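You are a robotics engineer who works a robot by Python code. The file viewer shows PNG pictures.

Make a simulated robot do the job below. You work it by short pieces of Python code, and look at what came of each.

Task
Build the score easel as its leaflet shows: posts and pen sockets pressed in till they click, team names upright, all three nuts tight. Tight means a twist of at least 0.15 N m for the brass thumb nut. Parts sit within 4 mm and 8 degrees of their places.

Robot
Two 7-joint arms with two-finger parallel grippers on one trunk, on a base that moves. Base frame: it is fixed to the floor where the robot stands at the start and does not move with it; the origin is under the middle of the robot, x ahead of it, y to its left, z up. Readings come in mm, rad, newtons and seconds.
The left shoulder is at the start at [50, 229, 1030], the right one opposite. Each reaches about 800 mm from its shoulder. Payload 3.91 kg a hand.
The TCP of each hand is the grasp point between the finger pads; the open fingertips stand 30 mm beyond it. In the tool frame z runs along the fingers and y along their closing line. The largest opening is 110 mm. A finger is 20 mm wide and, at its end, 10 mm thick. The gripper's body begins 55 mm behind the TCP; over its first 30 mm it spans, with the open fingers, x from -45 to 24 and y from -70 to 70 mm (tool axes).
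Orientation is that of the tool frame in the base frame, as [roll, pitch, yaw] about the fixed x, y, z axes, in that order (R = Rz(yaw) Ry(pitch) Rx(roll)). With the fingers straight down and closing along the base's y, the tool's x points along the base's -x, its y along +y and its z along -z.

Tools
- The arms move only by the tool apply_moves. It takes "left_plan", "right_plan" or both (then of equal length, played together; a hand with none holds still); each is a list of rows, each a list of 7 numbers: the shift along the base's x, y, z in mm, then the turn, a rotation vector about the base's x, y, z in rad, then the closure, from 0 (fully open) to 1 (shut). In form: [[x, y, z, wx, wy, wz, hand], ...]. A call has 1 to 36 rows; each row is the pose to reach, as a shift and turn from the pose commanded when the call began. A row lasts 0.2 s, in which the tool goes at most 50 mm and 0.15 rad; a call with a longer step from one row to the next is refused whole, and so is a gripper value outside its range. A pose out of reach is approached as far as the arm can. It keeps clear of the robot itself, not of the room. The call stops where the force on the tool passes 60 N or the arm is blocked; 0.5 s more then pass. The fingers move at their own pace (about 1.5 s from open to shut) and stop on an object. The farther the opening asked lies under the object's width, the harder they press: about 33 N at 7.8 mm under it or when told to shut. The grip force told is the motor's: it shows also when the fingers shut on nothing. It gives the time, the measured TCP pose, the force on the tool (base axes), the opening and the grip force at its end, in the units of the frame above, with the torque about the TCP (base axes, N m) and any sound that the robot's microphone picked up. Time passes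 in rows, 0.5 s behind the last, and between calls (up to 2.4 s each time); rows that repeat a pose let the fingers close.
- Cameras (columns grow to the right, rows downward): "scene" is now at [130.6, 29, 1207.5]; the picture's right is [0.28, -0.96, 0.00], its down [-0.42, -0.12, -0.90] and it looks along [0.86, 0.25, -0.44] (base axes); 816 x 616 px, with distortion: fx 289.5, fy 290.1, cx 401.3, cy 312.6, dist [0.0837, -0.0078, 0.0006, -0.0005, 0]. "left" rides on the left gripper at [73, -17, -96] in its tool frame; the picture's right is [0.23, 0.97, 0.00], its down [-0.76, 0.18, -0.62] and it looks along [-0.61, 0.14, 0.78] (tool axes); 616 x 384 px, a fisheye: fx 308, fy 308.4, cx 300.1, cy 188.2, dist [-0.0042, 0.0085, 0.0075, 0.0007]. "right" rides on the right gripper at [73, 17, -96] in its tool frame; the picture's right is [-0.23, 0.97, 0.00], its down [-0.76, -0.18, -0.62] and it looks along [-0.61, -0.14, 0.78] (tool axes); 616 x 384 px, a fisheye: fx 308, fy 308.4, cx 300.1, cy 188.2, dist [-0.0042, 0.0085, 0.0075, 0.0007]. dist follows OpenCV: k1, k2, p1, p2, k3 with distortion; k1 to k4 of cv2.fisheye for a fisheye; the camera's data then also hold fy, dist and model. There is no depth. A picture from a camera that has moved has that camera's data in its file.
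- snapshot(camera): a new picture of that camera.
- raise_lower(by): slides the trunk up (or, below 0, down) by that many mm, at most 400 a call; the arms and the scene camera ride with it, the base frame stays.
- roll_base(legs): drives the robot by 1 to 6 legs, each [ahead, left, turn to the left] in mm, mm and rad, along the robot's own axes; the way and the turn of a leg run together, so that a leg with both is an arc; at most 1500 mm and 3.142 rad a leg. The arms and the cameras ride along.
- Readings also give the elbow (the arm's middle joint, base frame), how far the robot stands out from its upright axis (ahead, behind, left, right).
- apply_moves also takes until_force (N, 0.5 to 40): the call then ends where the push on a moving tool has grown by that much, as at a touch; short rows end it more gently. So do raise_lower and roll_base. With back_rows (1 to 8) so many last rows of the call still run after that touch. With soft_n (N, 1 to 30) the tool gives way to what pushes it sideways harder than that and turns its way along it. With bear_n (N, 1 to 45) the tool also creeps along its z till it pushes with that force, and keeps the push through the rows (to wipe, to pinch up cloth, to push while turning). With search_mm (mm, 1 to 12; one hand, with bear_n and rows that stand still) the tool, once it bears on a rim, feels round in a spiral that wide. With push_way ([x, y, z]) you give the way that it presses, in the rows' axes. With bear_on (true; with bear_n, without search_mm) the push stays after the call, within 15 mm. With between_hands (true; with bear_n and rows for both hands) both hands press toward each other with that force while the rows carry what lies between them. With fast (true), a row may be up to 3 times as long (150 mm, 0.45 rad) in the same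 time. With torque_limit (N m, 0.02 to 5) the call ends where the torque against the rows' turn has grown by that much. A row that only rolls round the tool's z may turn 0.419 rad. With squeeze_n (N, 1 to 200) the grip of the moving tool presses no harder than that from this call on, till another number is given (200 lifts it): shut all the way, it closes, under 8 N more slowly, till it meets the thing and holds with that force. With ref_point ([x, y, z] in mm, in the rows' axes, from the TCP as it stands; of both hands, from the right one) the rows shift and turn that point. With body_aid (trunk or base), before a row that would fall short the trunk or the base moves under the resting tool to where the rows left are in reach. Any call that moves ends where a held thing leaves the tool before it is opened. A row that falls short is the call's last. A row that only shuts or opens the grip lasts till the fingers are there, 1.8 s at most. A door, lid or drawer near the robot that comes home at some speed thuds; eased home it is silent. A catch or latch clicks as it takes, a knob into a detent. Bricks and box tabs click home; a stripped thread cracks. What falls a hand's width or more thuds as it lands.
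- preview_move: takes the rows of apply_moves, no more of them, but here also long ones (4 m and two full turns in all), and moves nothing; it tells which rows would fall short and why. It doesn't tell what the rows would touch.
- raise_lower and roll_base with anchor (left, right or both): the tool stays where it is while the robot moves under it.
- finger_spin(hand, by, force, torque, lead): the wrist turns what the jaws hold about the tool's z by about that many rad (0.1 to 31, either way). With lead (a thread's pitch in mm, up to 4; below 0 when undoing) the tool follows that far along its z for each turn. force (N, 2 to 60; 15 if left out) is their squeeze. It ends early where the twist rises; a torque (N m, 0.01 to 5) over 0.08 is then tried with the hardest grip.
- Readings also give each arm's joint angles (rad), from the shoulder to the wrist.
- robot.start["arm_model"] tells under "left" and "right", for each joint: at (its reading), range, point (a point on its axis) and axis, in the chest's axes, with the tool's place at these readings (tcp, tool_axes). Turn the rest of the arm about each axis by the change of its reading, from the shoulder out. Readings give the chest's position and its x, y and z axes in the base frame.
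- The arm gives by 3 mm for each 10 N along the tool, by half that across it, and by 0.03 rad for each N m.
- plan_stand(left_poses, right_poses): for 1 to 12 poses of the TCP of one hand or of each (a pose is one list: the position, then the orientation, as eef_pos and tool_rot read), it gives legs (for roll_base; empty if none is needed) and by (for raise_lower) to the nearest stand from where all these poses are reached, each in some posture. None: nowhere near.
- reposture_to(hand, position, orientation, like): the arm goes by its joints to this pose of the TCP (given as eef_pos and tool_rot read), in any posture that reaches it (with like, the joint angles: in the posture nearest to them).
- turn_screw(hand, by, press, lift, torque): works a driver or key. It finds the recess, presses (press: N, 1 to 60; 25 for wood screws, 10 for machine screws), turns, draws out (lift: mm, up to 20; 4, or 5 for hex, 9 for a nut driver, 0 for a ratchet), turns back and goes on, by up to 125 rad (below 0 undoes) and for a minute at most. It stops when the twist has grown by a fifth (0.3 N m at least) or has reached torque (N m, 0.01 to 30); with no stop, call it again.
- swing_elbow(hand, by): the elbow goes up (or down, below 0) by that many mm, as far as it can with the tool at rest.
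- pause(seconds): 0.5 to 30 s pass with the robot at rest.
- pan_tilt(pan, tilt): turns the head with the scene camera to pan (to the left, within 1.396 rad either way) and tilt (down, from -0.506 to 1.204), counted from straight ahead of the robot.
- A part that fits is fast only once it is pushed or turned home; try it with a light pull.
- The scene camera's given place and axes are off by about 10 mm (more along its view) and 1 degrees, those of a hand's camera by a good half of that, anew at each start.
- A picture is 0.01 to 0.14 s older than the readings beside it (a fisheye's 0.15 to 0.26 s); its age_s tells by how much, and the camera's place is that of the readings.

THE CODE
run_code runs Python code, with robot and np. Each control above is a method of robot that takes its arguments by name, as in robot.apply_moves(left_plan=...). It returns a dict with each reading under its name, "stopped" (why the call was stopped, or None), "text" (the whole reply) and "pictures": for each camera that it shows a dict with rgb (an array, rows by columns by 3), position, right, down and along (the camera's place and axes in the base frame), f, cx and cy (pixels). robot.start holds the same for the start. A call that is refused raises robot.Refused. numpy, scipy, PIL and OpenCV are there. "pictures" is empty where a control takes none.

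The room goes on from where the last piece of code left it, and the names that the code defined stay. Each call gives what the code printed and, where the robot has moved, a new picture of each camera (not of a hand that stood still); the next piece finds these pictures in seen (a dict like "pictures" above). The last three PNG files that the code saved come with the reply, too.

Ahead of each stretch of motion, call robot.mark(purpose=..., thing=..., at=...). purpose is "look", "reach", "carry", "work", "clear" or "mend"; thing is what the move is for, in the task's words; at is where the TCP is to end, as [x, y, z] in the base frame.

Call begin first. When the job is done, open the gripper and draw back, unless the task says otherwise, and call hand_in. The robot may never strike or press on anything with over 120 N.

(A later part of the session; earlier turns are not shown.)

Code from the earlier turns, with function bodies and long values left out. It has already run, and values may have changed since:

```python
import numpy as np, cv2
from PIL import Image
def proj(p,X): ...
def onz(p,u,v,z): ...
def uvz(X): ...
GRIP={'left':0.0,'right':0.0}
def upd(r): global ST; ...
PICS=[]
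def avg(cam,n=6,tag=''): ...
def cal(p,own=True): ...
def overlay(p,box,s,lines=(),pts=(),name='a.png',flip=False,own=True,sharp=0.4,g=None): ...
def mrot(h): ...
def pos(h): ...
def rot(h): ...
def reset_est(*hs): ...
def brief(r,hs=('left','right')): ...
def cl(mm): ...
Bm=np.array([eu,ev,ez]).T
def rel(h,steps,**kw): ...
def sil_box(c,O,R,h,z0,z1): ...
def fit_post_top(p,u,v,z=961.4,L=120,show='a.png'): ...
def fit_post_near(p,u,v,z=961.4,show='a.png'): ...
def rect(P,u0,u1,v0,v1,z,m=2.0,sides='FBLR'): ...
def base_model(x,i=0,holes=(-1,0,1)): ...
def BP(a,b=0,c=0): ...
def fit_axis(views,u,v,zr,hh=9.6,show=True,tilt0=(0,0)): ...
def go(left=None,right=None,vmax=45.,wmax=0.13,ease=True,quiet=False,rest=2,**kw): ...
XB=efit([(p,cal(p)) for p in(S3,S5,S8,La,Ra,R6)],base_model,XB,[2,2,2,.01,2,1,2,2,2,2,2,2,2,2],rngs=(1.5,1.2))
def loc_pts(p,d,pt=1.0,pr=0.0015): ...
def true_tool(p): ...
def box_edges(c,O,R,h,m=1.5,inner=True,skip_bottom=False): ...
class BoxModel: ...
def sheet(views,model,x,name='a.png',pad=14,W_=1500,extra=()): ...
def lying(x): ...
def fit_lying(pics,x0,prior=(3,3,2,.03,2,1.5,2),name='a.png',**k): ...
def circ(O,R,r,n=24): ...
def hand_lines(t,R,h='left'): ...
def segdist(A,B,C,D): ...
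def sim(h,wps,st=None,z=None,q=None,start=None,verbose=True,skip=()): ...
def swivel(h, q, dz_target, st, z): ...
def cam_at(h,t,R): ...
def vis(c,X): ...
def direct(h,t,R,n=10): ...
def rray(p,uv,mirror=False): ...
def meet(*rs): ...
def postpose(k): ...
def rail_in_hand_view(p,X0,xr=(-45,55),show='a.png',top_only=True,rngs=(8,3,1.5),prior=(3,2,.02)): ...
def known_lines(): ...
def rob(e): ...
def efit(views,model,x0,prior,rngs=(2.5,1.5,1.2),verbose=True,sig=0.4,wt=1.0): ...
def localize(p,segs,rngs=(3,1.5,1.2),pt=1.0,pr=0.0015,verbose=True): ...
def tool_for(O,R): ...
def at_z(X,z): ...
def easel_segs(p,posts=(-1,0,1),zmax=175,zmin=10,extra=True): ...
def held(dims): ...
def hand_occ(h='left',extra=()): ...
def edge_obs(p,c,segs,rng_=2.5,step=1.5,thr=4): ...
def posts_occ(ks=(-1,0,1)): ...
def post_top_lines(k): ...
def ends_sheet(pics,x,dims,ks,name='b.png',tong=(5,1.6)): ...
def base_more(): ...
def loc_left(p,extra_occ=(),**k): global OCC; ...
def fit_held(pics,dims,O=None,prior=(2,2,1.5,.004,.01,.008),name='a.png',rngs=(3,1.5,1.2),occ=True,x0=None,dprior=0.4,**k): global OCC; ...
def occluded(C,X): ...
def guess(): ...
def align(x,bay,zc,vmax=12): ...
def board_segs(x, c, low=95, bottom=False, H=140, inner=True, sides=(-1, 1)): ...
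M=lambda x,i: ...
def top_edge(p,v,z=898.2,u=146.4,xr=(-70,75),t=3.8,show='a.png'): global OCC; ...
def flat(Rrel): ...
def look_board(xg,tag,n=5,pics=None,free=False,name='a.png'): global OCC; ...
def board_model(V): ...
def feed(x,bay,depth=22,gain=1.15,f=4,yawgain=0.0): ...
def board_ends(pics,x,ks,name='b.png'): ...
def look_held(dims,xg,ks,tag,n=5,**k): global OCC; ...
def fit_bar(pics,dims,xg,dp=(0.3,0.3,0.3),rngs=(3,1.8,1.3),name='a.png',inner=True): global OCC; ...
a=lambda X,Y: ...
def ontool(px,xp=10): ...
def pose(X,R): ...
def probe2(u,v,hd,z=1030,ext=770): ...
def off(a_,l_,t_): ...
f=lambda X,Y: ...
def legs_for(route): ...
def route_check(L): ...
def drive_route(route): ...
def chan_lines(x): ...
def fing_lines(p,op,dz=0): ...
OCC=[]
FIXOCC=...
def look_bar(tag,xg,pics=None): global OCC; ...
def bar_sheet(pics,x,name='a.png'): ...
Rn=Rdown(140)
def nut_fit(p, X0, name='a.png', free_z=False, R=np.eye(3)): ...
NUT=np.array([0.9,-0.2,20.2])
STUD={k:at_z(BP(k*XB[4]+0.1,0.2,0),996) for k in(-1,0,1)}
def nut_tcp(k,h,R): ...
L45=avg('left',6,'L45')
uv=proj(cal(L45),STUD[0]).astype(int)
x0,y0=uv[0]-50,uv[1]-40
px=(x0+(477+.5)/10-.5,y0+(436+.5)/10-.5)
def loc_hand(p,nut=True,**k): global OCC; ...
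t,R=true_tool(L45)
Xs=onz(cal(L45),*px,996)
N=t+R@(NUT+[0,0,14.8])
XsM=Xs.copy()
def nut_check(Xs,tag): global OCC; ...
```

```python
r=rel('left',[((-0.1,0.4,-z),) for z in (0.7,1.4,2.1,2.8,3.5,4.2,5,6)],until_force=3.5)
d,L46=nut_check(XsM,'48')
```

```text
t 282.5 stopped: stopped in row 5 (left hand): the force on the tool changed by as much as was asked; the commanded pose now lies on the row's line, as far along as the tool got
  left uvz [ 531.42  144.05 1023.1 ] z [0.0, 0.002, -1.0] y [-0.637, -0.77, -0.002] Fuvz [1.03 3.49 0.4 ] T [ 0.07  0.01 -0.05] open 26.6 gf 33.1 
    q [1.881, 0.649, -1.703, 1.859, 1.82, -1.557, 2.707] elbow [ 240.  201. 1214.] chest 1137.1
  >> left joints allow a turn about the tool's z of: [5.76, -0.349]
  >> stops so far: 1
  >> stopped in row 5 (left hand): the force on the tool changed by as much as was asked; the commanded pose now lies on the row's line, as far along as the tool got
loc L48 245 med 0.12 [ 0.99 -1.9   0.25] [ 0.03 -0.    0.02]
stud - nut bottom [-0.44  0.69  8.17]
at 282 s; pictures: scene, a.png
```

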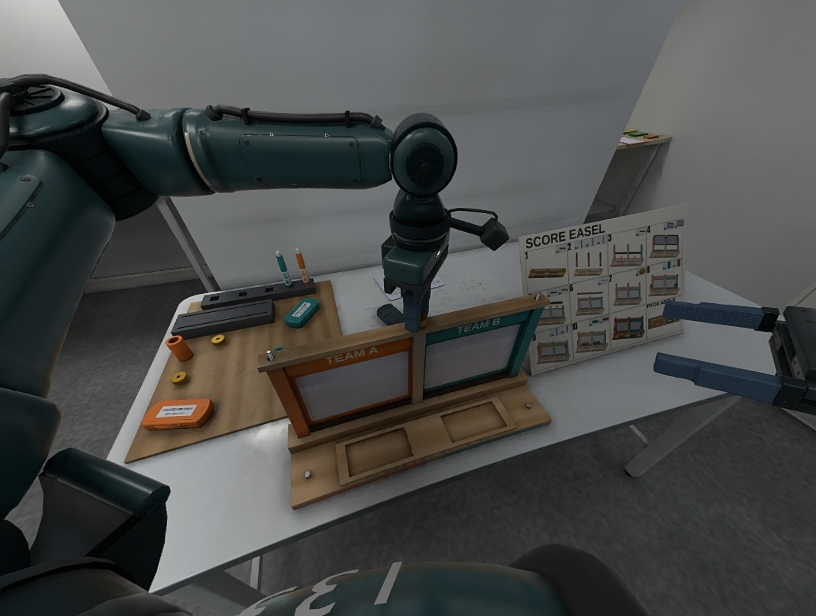

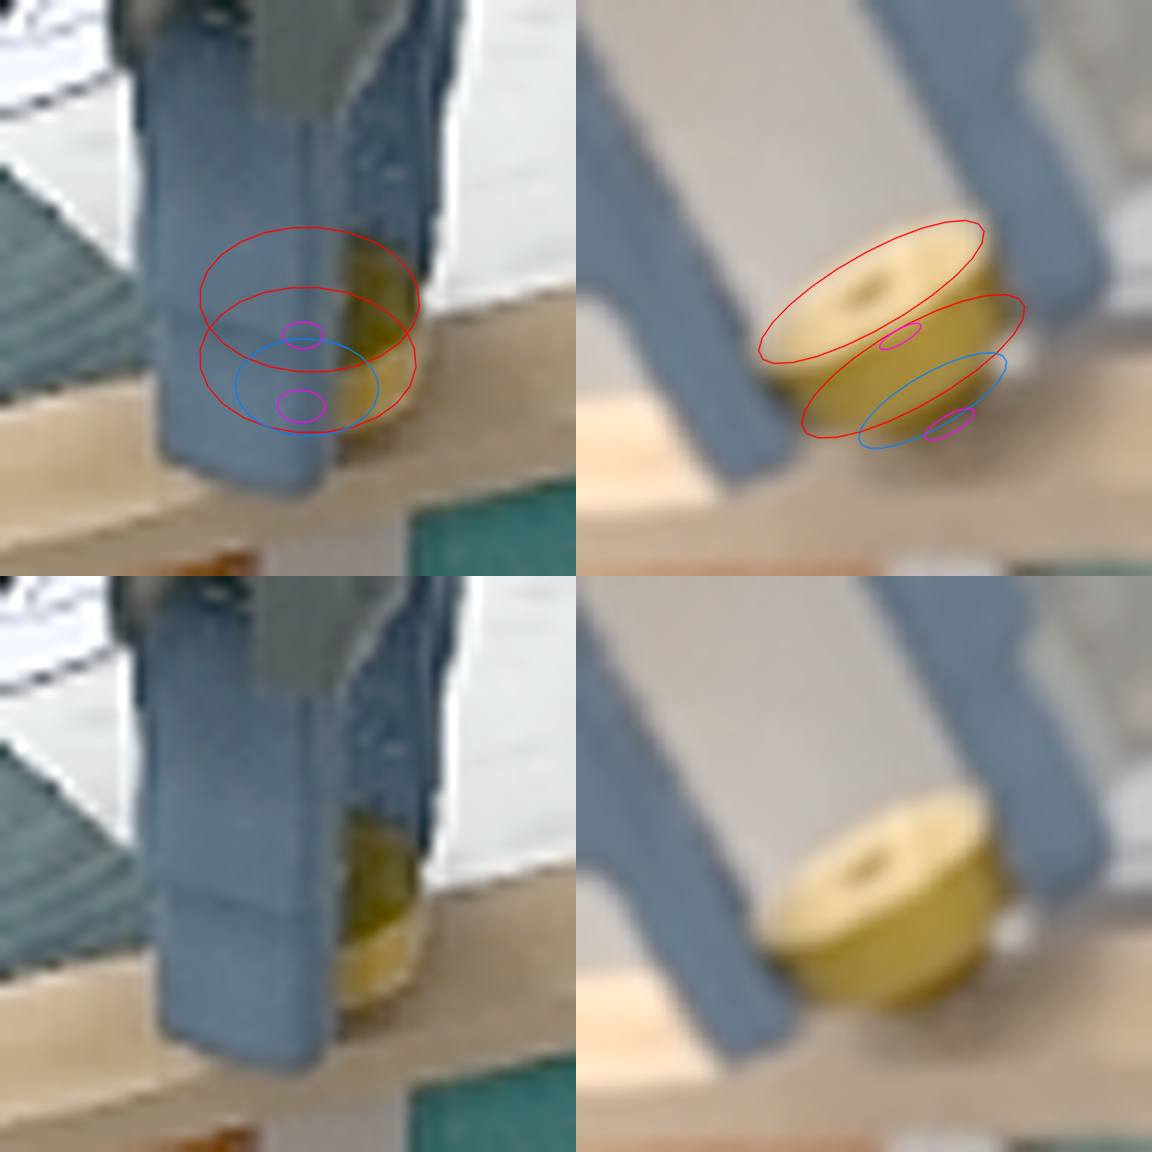

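```python
robot.mark(purpose='work',thing='brass thumb nut',at=[float(a) for a in nut_tcp(0,-12,Rn)])
def first_turn(total,F=None,push=3.0,tl=0.2):
    R=rot('left'); ax=R[:,2]; n=int(np.ceil(total/0.39)); ref=R@np.r_[NUT[:2],0]
    sh=np.zeros(3) if F is None else np.array([F[0],F[1],0])*0.15
    rows=[[float(v) for v in np.r_[sh,ax*total*(i+1)/n,1.0]] for i in range(n)]
    try: r=robot.apply_moves(left_plan=rows,ref_point=[float(v) for v in ref],bear_n=push,torque_limit=tl)
    except robot.Refused as e:
        print('refused',e); return None
    upd(r); reset_est('left'); brief(r,('left',)); return r
r=first_turn(5.3)
```

```text
t 286.0 stopped: None
  left uvz [ 533.05  143.76 1022.4 ] z [0.001, -0.0, -1.0] y [0.283, -0.959, 0.001] Fuvz [0.04 2.18 2.9 ] T [0.   0.03 0.01] open 26.6 gf 33.1 
    q [1.567, 0.634, -1.319, 1.862, 1.639, -1.81, -2.553] elbow [ 250.  210. 1142.] chest 1137.1
  >> left joints allow a turn about the tool's z of: [0.349, -5.585]
  >> stops so far: 1
at 286 s; pictures: scene, left
```

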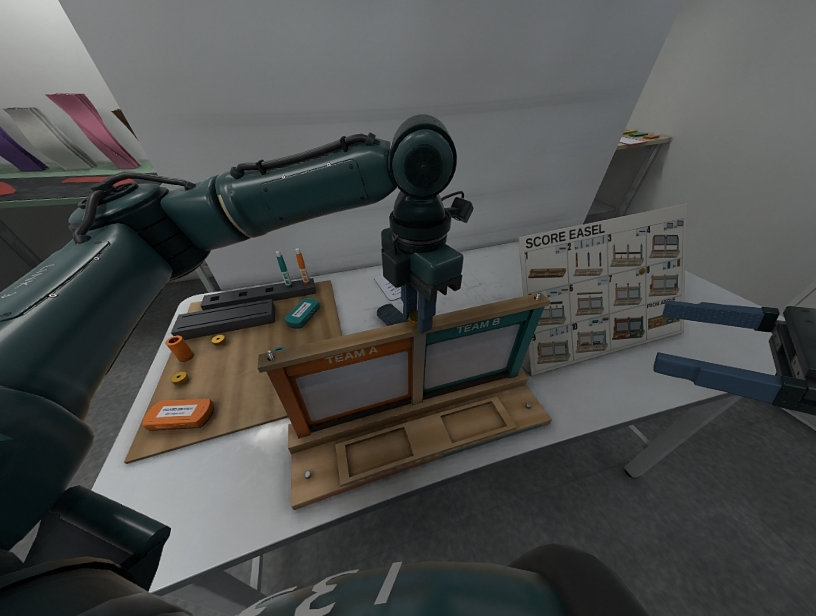

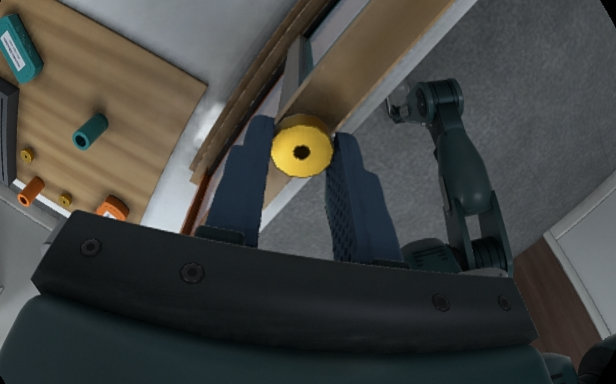

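```python
r=upd(robot.finger_spin(hand='left',by=31,torque=0.3,lead=1.0)); reset_est('left'); brief(r,('left',))
L=avg('left',4,'L49'); S=avg('scene',4,'S49'); R_=avg('right',4,'R49')
def nut_view(k,name='a.png',pics=None,ztop=998.8):
    global OCC
    S,R_=pics or (avg('scene',5,'Sn'),avg('right',5,'Rn')); OCC=hand_occ()+FIXOCC+hand_occ('right')[:3]
    try:
        for p in(S,R_): localize(p,easel_segs(p,zmax=150),verbose=False)
    finally: OCC=[]
    ims=[]; I=np.eye(3)
    for kk in np.atleast_1d(k):
      for p in(S,R_):
        X=STUD[int(kk)]; uv=proj(cal(p),X).astype(int); uv=np.clip(uv,24,np.array(p['rgb'].shape[1::-1])-24)
        Ls=[circ(at_z(X,ztop),I,13.5),circ(at_z(X,ztop-10),I,13.5),(circ(at_z(X,984),I,9),3)]
        ims.append(np.vstack([overlay(p,(uv[0]-24,uv[1]-24,uv[0]+24,uv[1]+24),12 if np.ndim(k)==0 else 6,l,name=None,sharp=0.2,g=0.55) for l in(Ls,[])]))
    Image.fromarray(np.hstack(ims)).save(name)
nut_view(0,pics=(S,R_))
```

```text
t 352.8 stopped: None
  left uvz [ 534.46  143.93 1020.9 ] z [0.018, 0.002, -1.0] y [0.277, -0.961, 0.003] Fuvz [ 0.75 -1.25  0.1 ] T [ 0.    0.06 -0.01] open 42.4 gf 0.2 
    q [1.36, 0.574, -1.066, 1.868, 1.497, -1.977, -2.562] elbow [ 262.  205. 1090.] chest 1137.2
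  >> stops so far: 1
  >> fingers rolled: 18.85
  >> strokes: 7
at 353 s; pictures: scene, left, a.png
```

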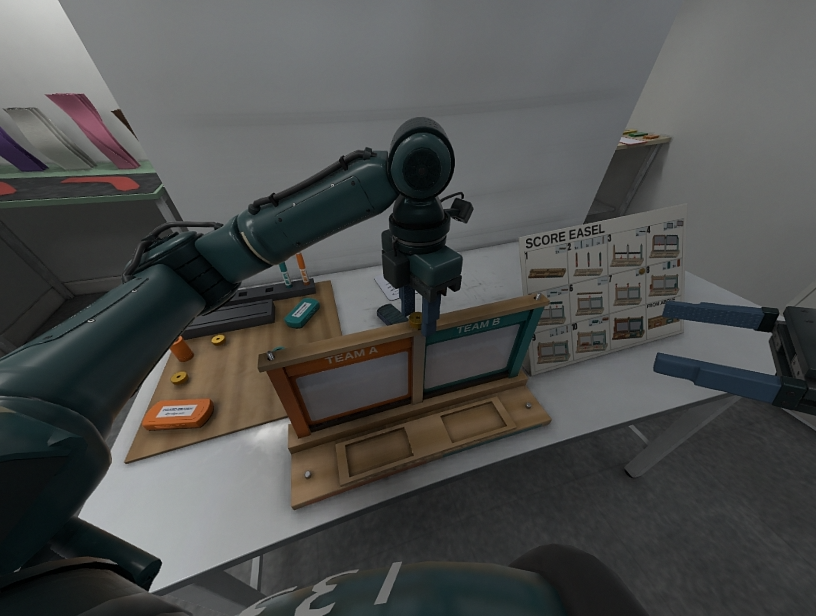

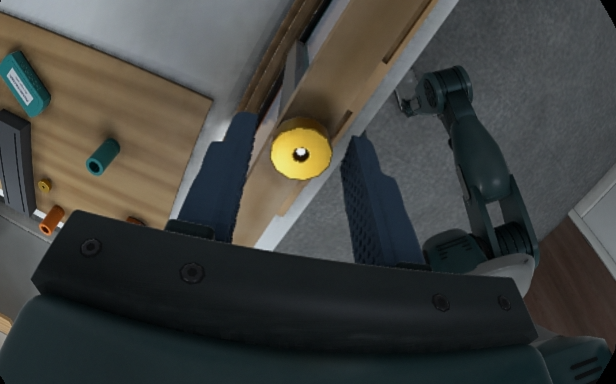

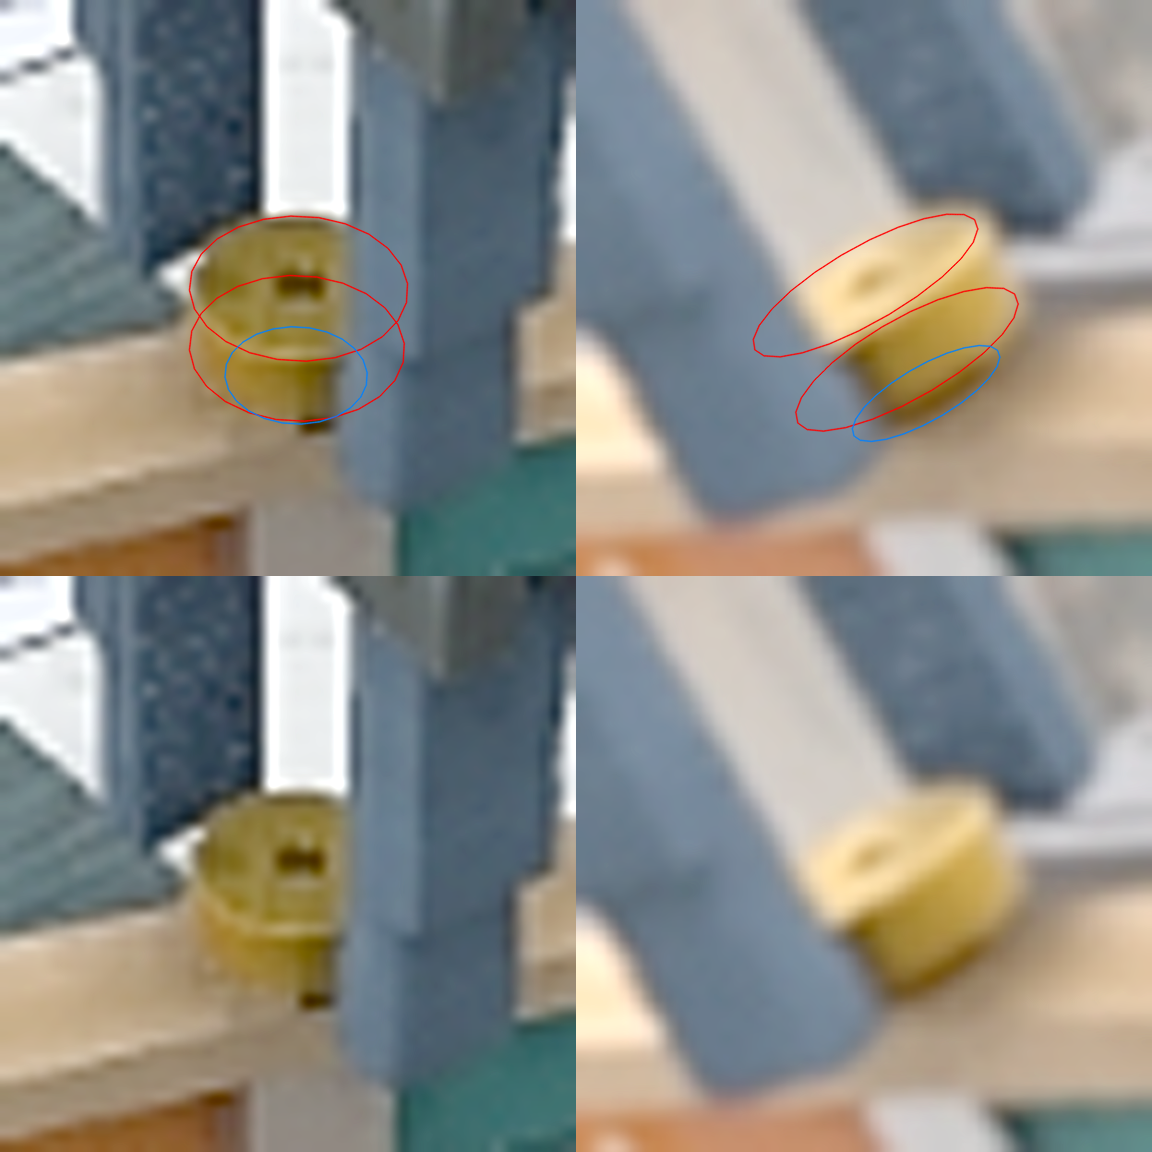

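```python
print(r['text'])
loc_hand(L,nut=False,rngs=(4,2,1.2)); t,R=true_tool(L); print(uvz(t),Bm.T@R)
X=nut_fit(L,at_z(STUD[0],999.3),'b.png'); print(uvz(X),R.T@(X-t))
print(robot.preview_move(left_plan=[[0,0,0,0,0,0,GRIP['left']]])['text'])
```

```text
t: 352.8
left_eef_pos: [1058.5, -149.3, 1020.9]
left_tool_rot: [3.139, -0.018, 0.019]
left_ft_force: [0.4, -1.4, 0.1]
left_mean force: [0.0, 0.15, 0.1]
left_torque: [0.02, 0.06, -0.01]
left_opening: 42.4
left_gripper_force: 0.2
left_joint angles: [1.36, 0.574, -1.066, 1.868, 1.497, -1.977, -2.562]
left_elbow: [811.7, -19.6, 1089.5]
right_eef_pos: [1273.8, -376.7, 1038.6]
right_tool_rot: [-2.914, -1.31, 1.704]
right_ft_force: [-0.4, 0.3, -0.2]
right_mean force: [0.12, 0.09, 0.17]
right_torque: [-0.02, 0.0, -0.02]
right_opening: 110.0
right_gripper_force: 0.1
right_joint angles: [1.883, 1.271, -2.1, 1.944, -0.091, 0.6, -1.578]
right_elbow: [1250.1, -825.2, 1159.4]
trunk travel left (down, up): [-357.0, 146.0]
robot x, y, heading: [803.4, -515.7, 0.672]
stands out: [526.0, 295.0, 451.0, 587.0]
chest position: [802.9, -515.7, 1137.2]
chest axes: [[0.7827, 0.6224, 0.0], [-0.6224, 0.7827, 0.0], [0.0, 0.0, 1.0]]
head pan, tilt: [0.351, 0.702]
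stops so far: 1
fingers rolled: 18.85
strokes: 7
loc L49 70 med 0.08 [2.4  1.11 0.74] [-0.03  0.05  0.01]
[ 533.33  143.14 1021.02] [[ 0.96  0.28  0.02]
 [ 0.28 -0.96  0.  ]
 [ 0.02  0.   -1.  ]]
[531.73 142.37 999.3 ] [-2.11  0.21 21.69]
every row is in reach
at 353 s; pictures: scene, b.png
```

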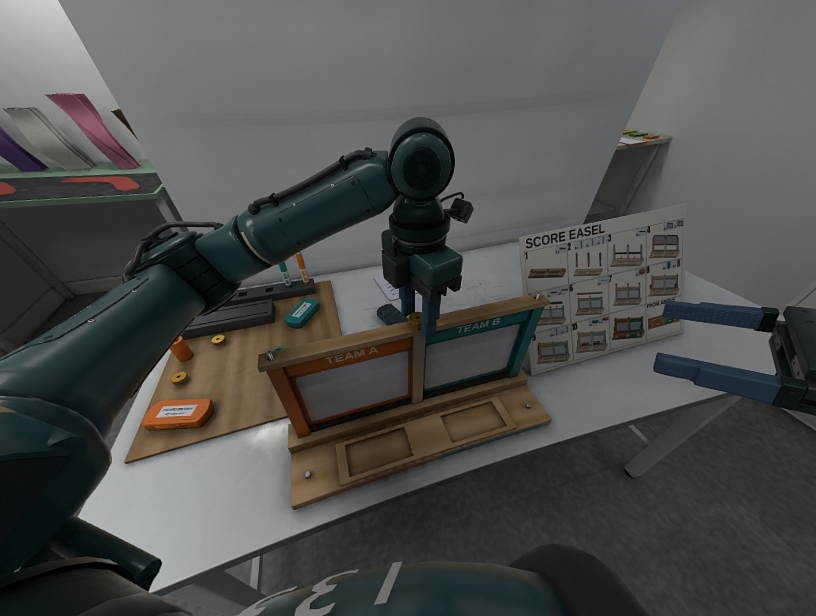

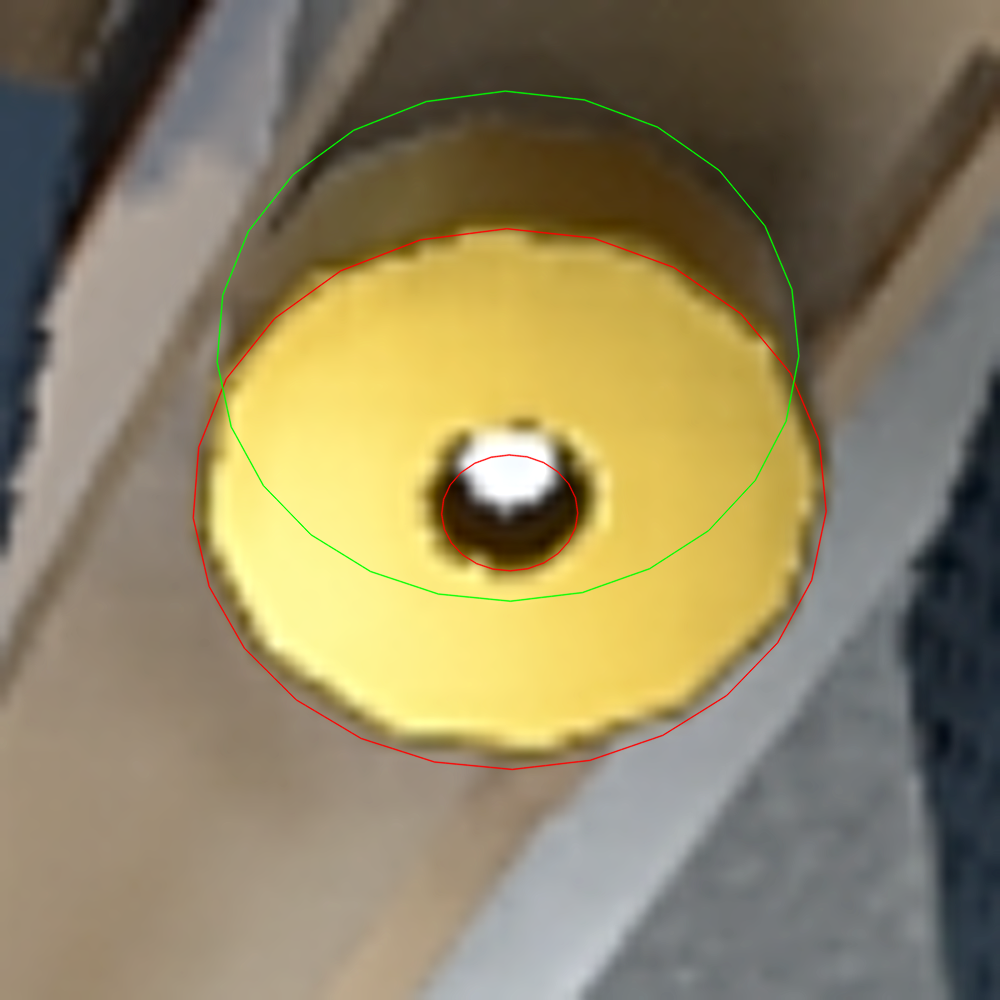

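```python
r=upd(robot.swing_elbow(hand='left',by=125)); reset_est('left'); brief(r,('left',))
def roll(h,ang,grip=None,shift=(0,0,0),**kw):
    ax=np.array([0,0,-1.]); n=int(np.ceil(abs(ang)/0.39)); g=GRIP[h] if grip is None else grip
    rows=[[float(v) for v in np.r_[Bm@np.array(shift,float),ax*ang*(i+1)/n,g]] for i in range(n)]
    r=upd(robot.apply_moves(**{h+'_plan':rows+[rows[-1]]},**kw)); GRIP[h]=g; reset_est(h); brief(r,(h,)); return r
r=roll('left',-4.0,cl(38))
L=avg('left',4,'L50'); loc_hand(L,nut=False,rngs=(4,2,1.2)); t,R=true_tool(L); print(uvz(t),Bm.T@R)
overlay(L,(250,100,350,200),10,[circ(t+R@[0,0,21],R,13.5),circ(t+R@[0,0,21],R,3.3)],name='a.png')
```

```text
t 354.2 stopped: None
  left uvz [ 534.85  143.62 1020.6 ] z [0.016, 0.002, -1.0] y [0.279, -0.96, 0.003] Fuvz [0.21 0.37 0.7 ] T [0. 0. 0.] open 42.4 gf 0.0 
    q [1.869, 0.653, -1.696, 1.866, 1.806, -1.543, -2.597] elbow [ 237.  203. 1209.] chest 1136.6
  >> stops so far: 1
t 356.8 stopped: None
  left uvz [ 534.63  143.67 1020.6 ] z [-0.012, -0.014, -1.0] y [-0.91, 0.414, 0.005] Fuvz [-0.19 -0.05 -1.  ] T [-0.01 -0.   -0.04] open 38.2 gf 0.1 
    q [2.166, 0.559, -2.075, 1.84, 2.04, -1.316, 1.299] elbow [ 245.  175. 1280.] chest 1136.8
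  >> left joints allow a turn about the tool's z of: [4.363, -1.92]
  >> stops so far: 1
loc L50 383 med 0.31 [ 0.94 -0.58 -1.68] [ 0.05 -0.33  0.6 ]
[ 534.57  142.11 1021.39] [[-0.42 -0.91 -0.02]
 [-0.91  0.42 -0.01]
 [ 0.02  0.01 -1.  ]]
at 357 s; pictures: scene, left, a.png
```

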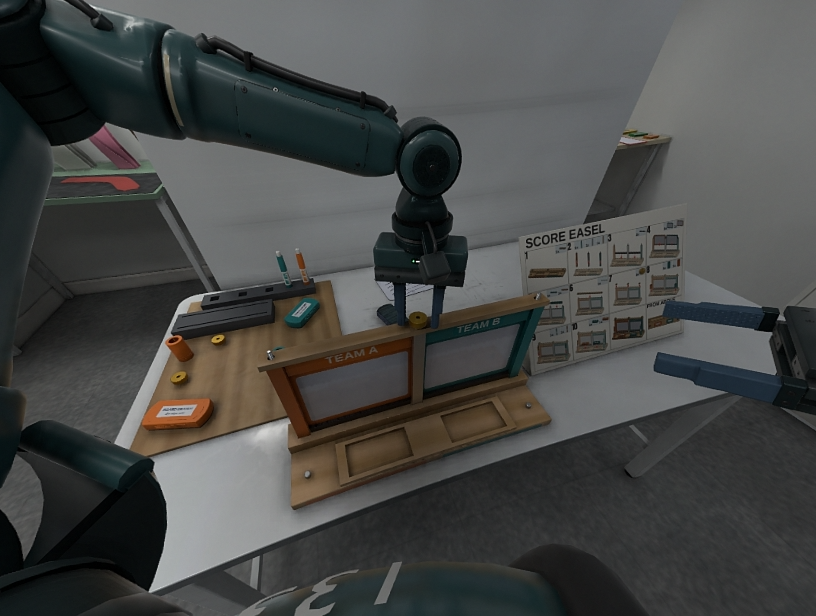

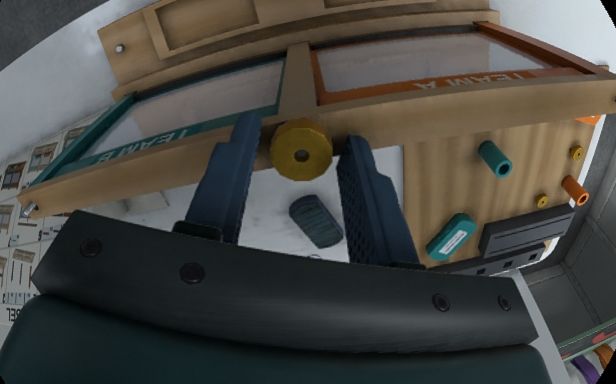

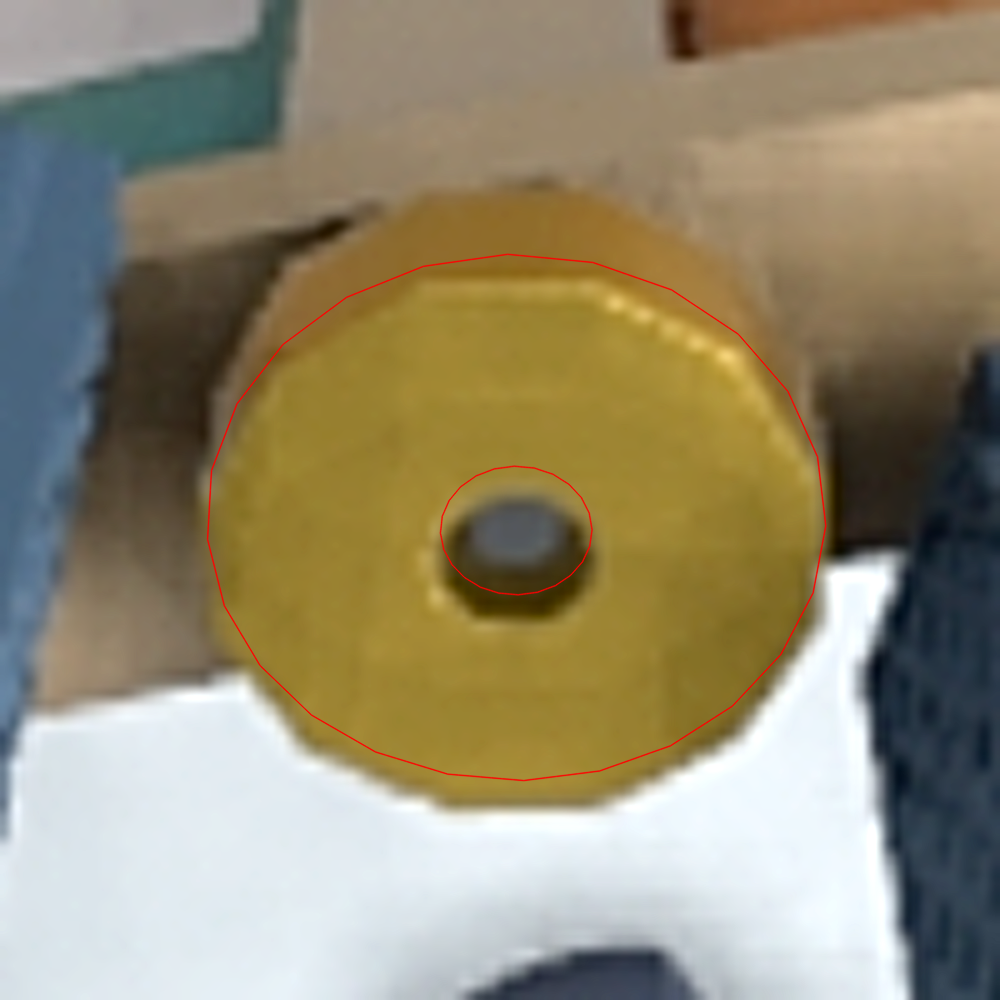

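```python
def upright(h):
    z=Bm.T@mrot(h)[:,2]; return np.cross(z,[0,0,-1.])
w=upright('left'); print(w)
rel('left',[((0.38,0.82,-0.3),w,cl(36))],quiet=True)
r=upd(robot.finger_spin(hand='left',by=12,torque=0.3,lead=1.0)); reset_est('left'); brief(r,('left',))
```

```text
[ 0.01 -0.01  0.  ]
t 362.1 stopped: it has come off its thread and is still held
  left uvz [ 534.5   144.56 1021.5 ] z [0.001, -0.0, -1.0] y [-0.096, 0.995, -0.001] Fuvz [ 0.31 -1.16  0.1 ] T [-0.07 -0.04  0.08] open 26.1 gf 12.8 
    q [2.039, 0.609, -1.909, 1.852, 1.922, -1.414, 0.311] elbow [ 241.  190. 1250.] chest 1136.8
  >> heard: pop
  >> stops so far: 1
  >> fingers rolled: 1.047
  >> strokes: 1
  >> stopped: it has come off its thread and is still held
at 362 s; pictures: scene, left
```

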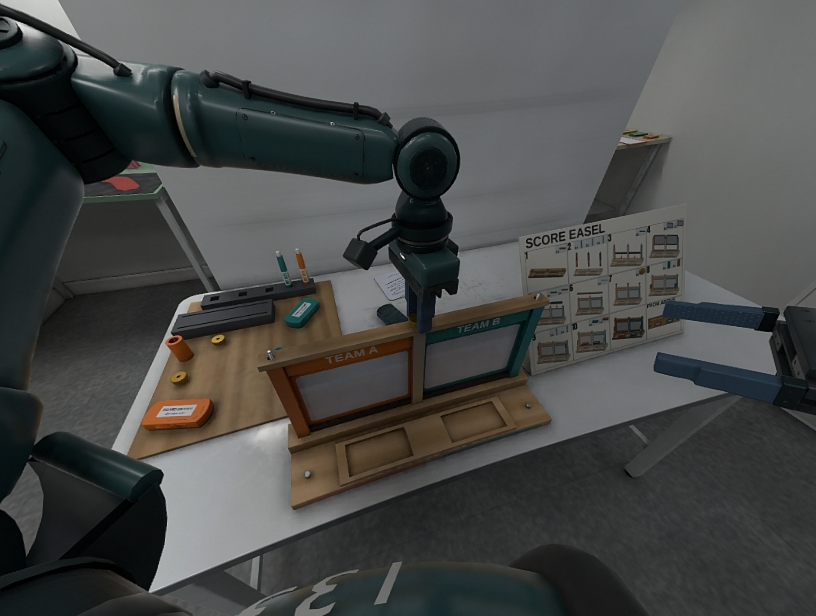

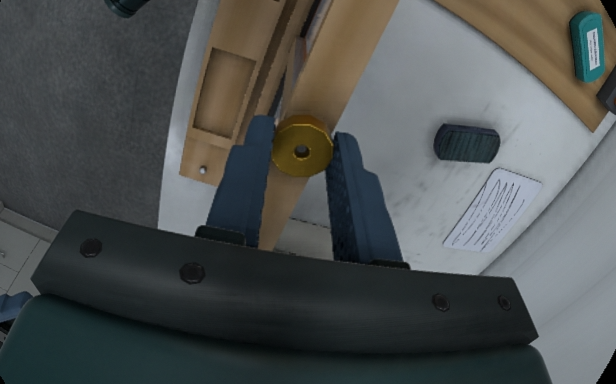

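```python
print(r['text'])
L51=avg('left',8,'L51'); S51=avg('scene',10,'S51'); R51=avg('right',10,'R51')
nut_view(0,pics=(S51,R51),name='a.png')
S49=[p for p in PICS if p['tag']=='S49'][-1]; Sq=[p for p in PICS if p['tag']=='Sq'][-1]
ims=[overlay(p,(380,290,460,430),6,[],name=None,g=0.6) for p in(Sq,S49,S51)]
Image.fromarray(np.hstack(ims)).save('b.png')
t,R=true_tool(L51); overlay(L51,(250,100,350,200),10,[circ(t+R@[0,0,21],R,13.5),circ(t+R@[0,0,21],R,3.3)],name='c.png')
```

```text
t: 362.1
left_eef_pos: [1058.7, -148.7, 1021.5]
left_tool_rot: [-3.141, 0.001, 2.976]
left_ft_force: [0.0, -1.2, 0.1]
left_torque: [-0.08, -0.02, 0.08]
left_opening: 26.1
left_gripper_force: 12.8
left_joint angles: [2.039, 0.609, -1.909, 1.852, 1.922, -1.414, 0.311]
left_elbow: [786.5, -29.1, 1250.4]
right_eef_pos: [1273.8, -376.7, 1038.7]
right_tool_rot: [-2.916, -1.308, 1.707]
right_ft_force: [-0.1, -0.2, 0.3]
right_torque: [0.03, 0.02, -0.05]
right_opening: 110.0
right_gripper_force: 0.0
right_joint angles: [1.873, 1.272, -2.086, 1.944, -0.099, 0.6, -1.569]
right_elbow: [1248.0, -825.7, 1161.9]
trunk travel left (down, up): [-357.0, 146.0]
robot x, y, heading: [803.4, -515.7, 0.672]
stands out: [526.0, 295.0, 457.0, 587.0]
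chest position: [802.9, -515.8, 1136.8]
chest axes: [[0.7827, 0.6225, 0.0001], [-0.6225, 0.7827, 0.0001], [0.0, -0.0001, 1.0]]
head pan, tilt: [0.351, 0.702]
heard: pop
stops so far: 1
fingers rolled: 1.047
strokes: 1
stopped: it has come off its thread and is still held
at 362 s; pictures: a.png, b.png, c.png
```

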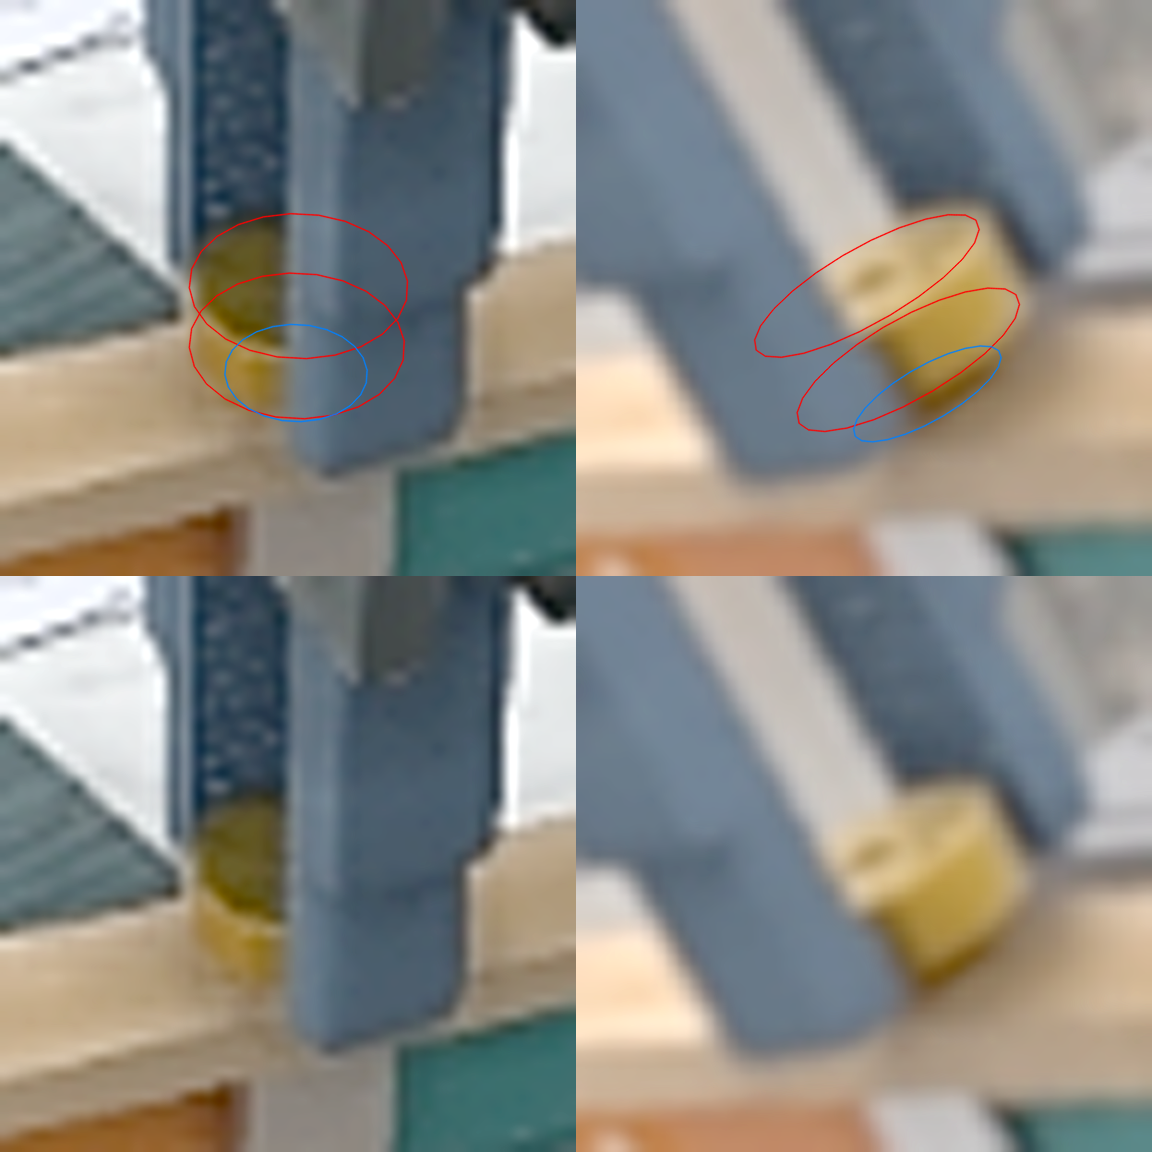

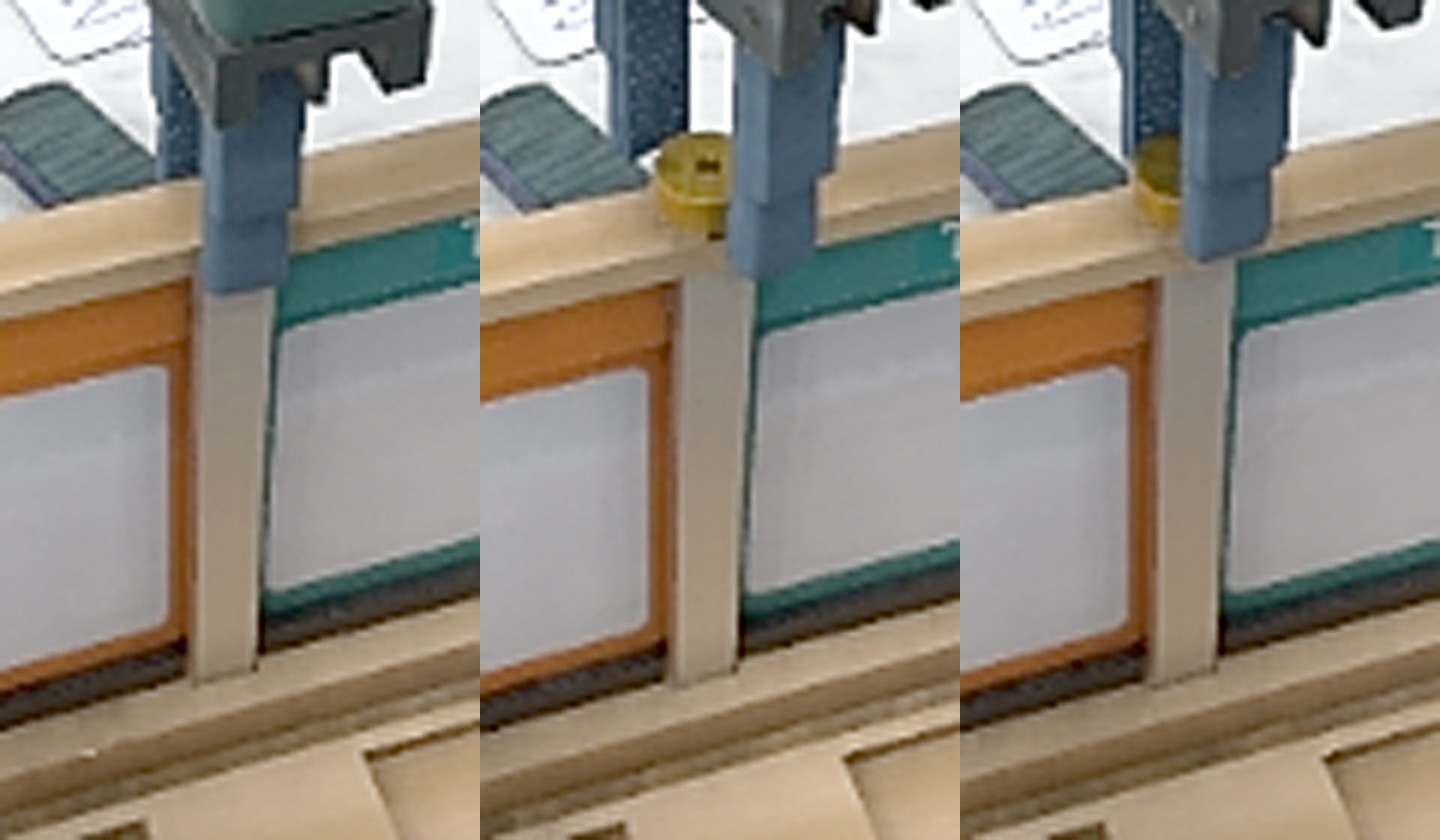

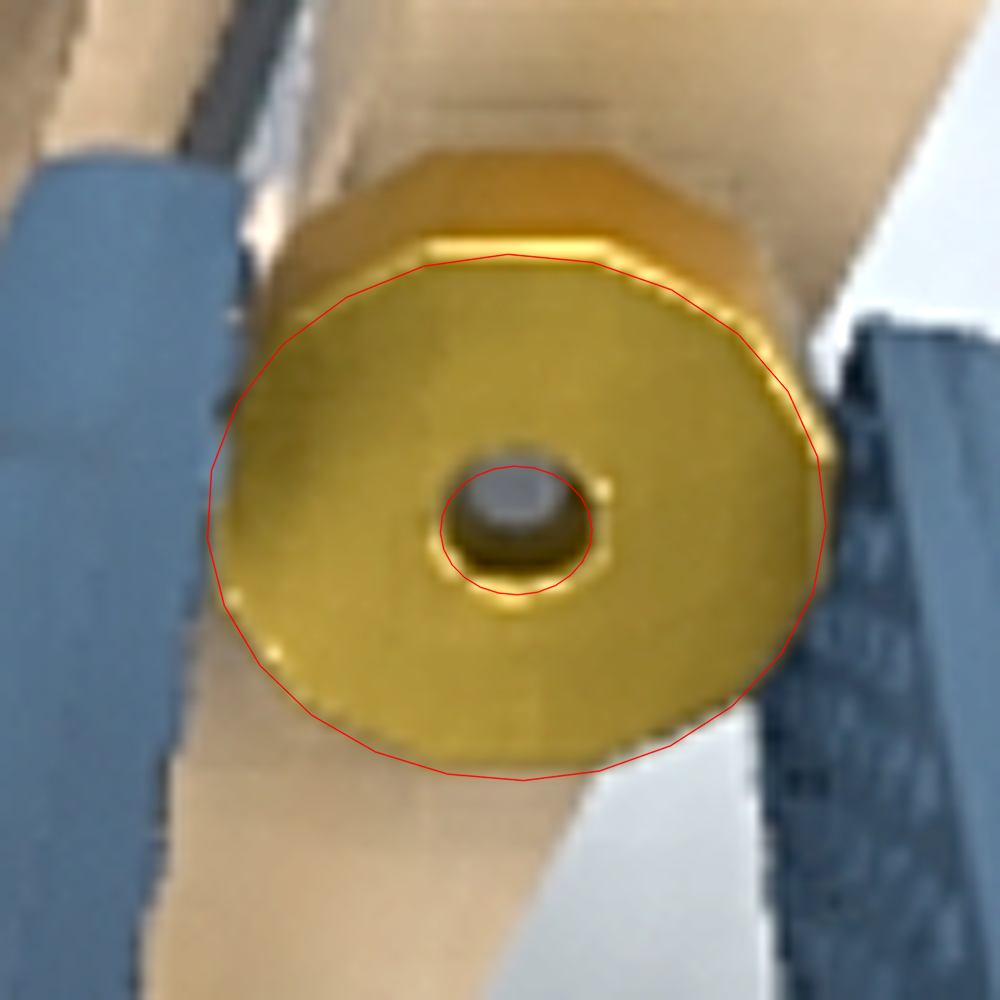

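```python
robot.mark(purpose='mend',thing='brass thumb nut',at=[float(a) for a in pos('left')+[0,0,3]])
GRIP['left']=1.0
r=rel('left',[((0,0,z),None,1.0) for z in (0,0.5,1,1.5,2,2.5,3,3.5,3.5)],until_force=5)
L52=avg('left',8,'L52'); S52=avg('scene',10,'S52'); R52=avg('right',10,'R52')
nut_view(0,pics=(S52,R52),name='a.png')
ims=[overlay(p,(380,290,460,430),6,[],name=None,g=0.6) for p in(S51,S52)]
df=np.clip(128+4*(S52['rgb'].astype(float)-S51['rgb'].astype(float)),0,255).astype(np.uint8)
Image.fromarray(np.hstack(ims)).save('b.png'); Image.fromarray(cv2.resize(df[270:520,240:570],None,fx=4,fy=4,interpolation=cv2.INTER_CUBIC)).save('c.png')
```

```text
t 364.1 stopped: None
  left uvz [ 534.34  145.14 1022.5 ] z [0.001, -0.0, -1.0] y [-0.096, 0.995, -0.001] Fuvz [ 0.27 -0.24 -2.4 ] T [0.01 0.02 0.04] open 26.4 gf 31.8 
    q [2.042, 0.613, -1.908, 1.852, 1.925, -1.419, 0.311] elbow [ 240.  188. 1249.] chest 1136.8
  >> left joints allow a turn about the tool's z of: [3.316, -2.967]
  >> stops so far: 1
at 364 s; pictures: scene, a.png, b.png, c.png
```

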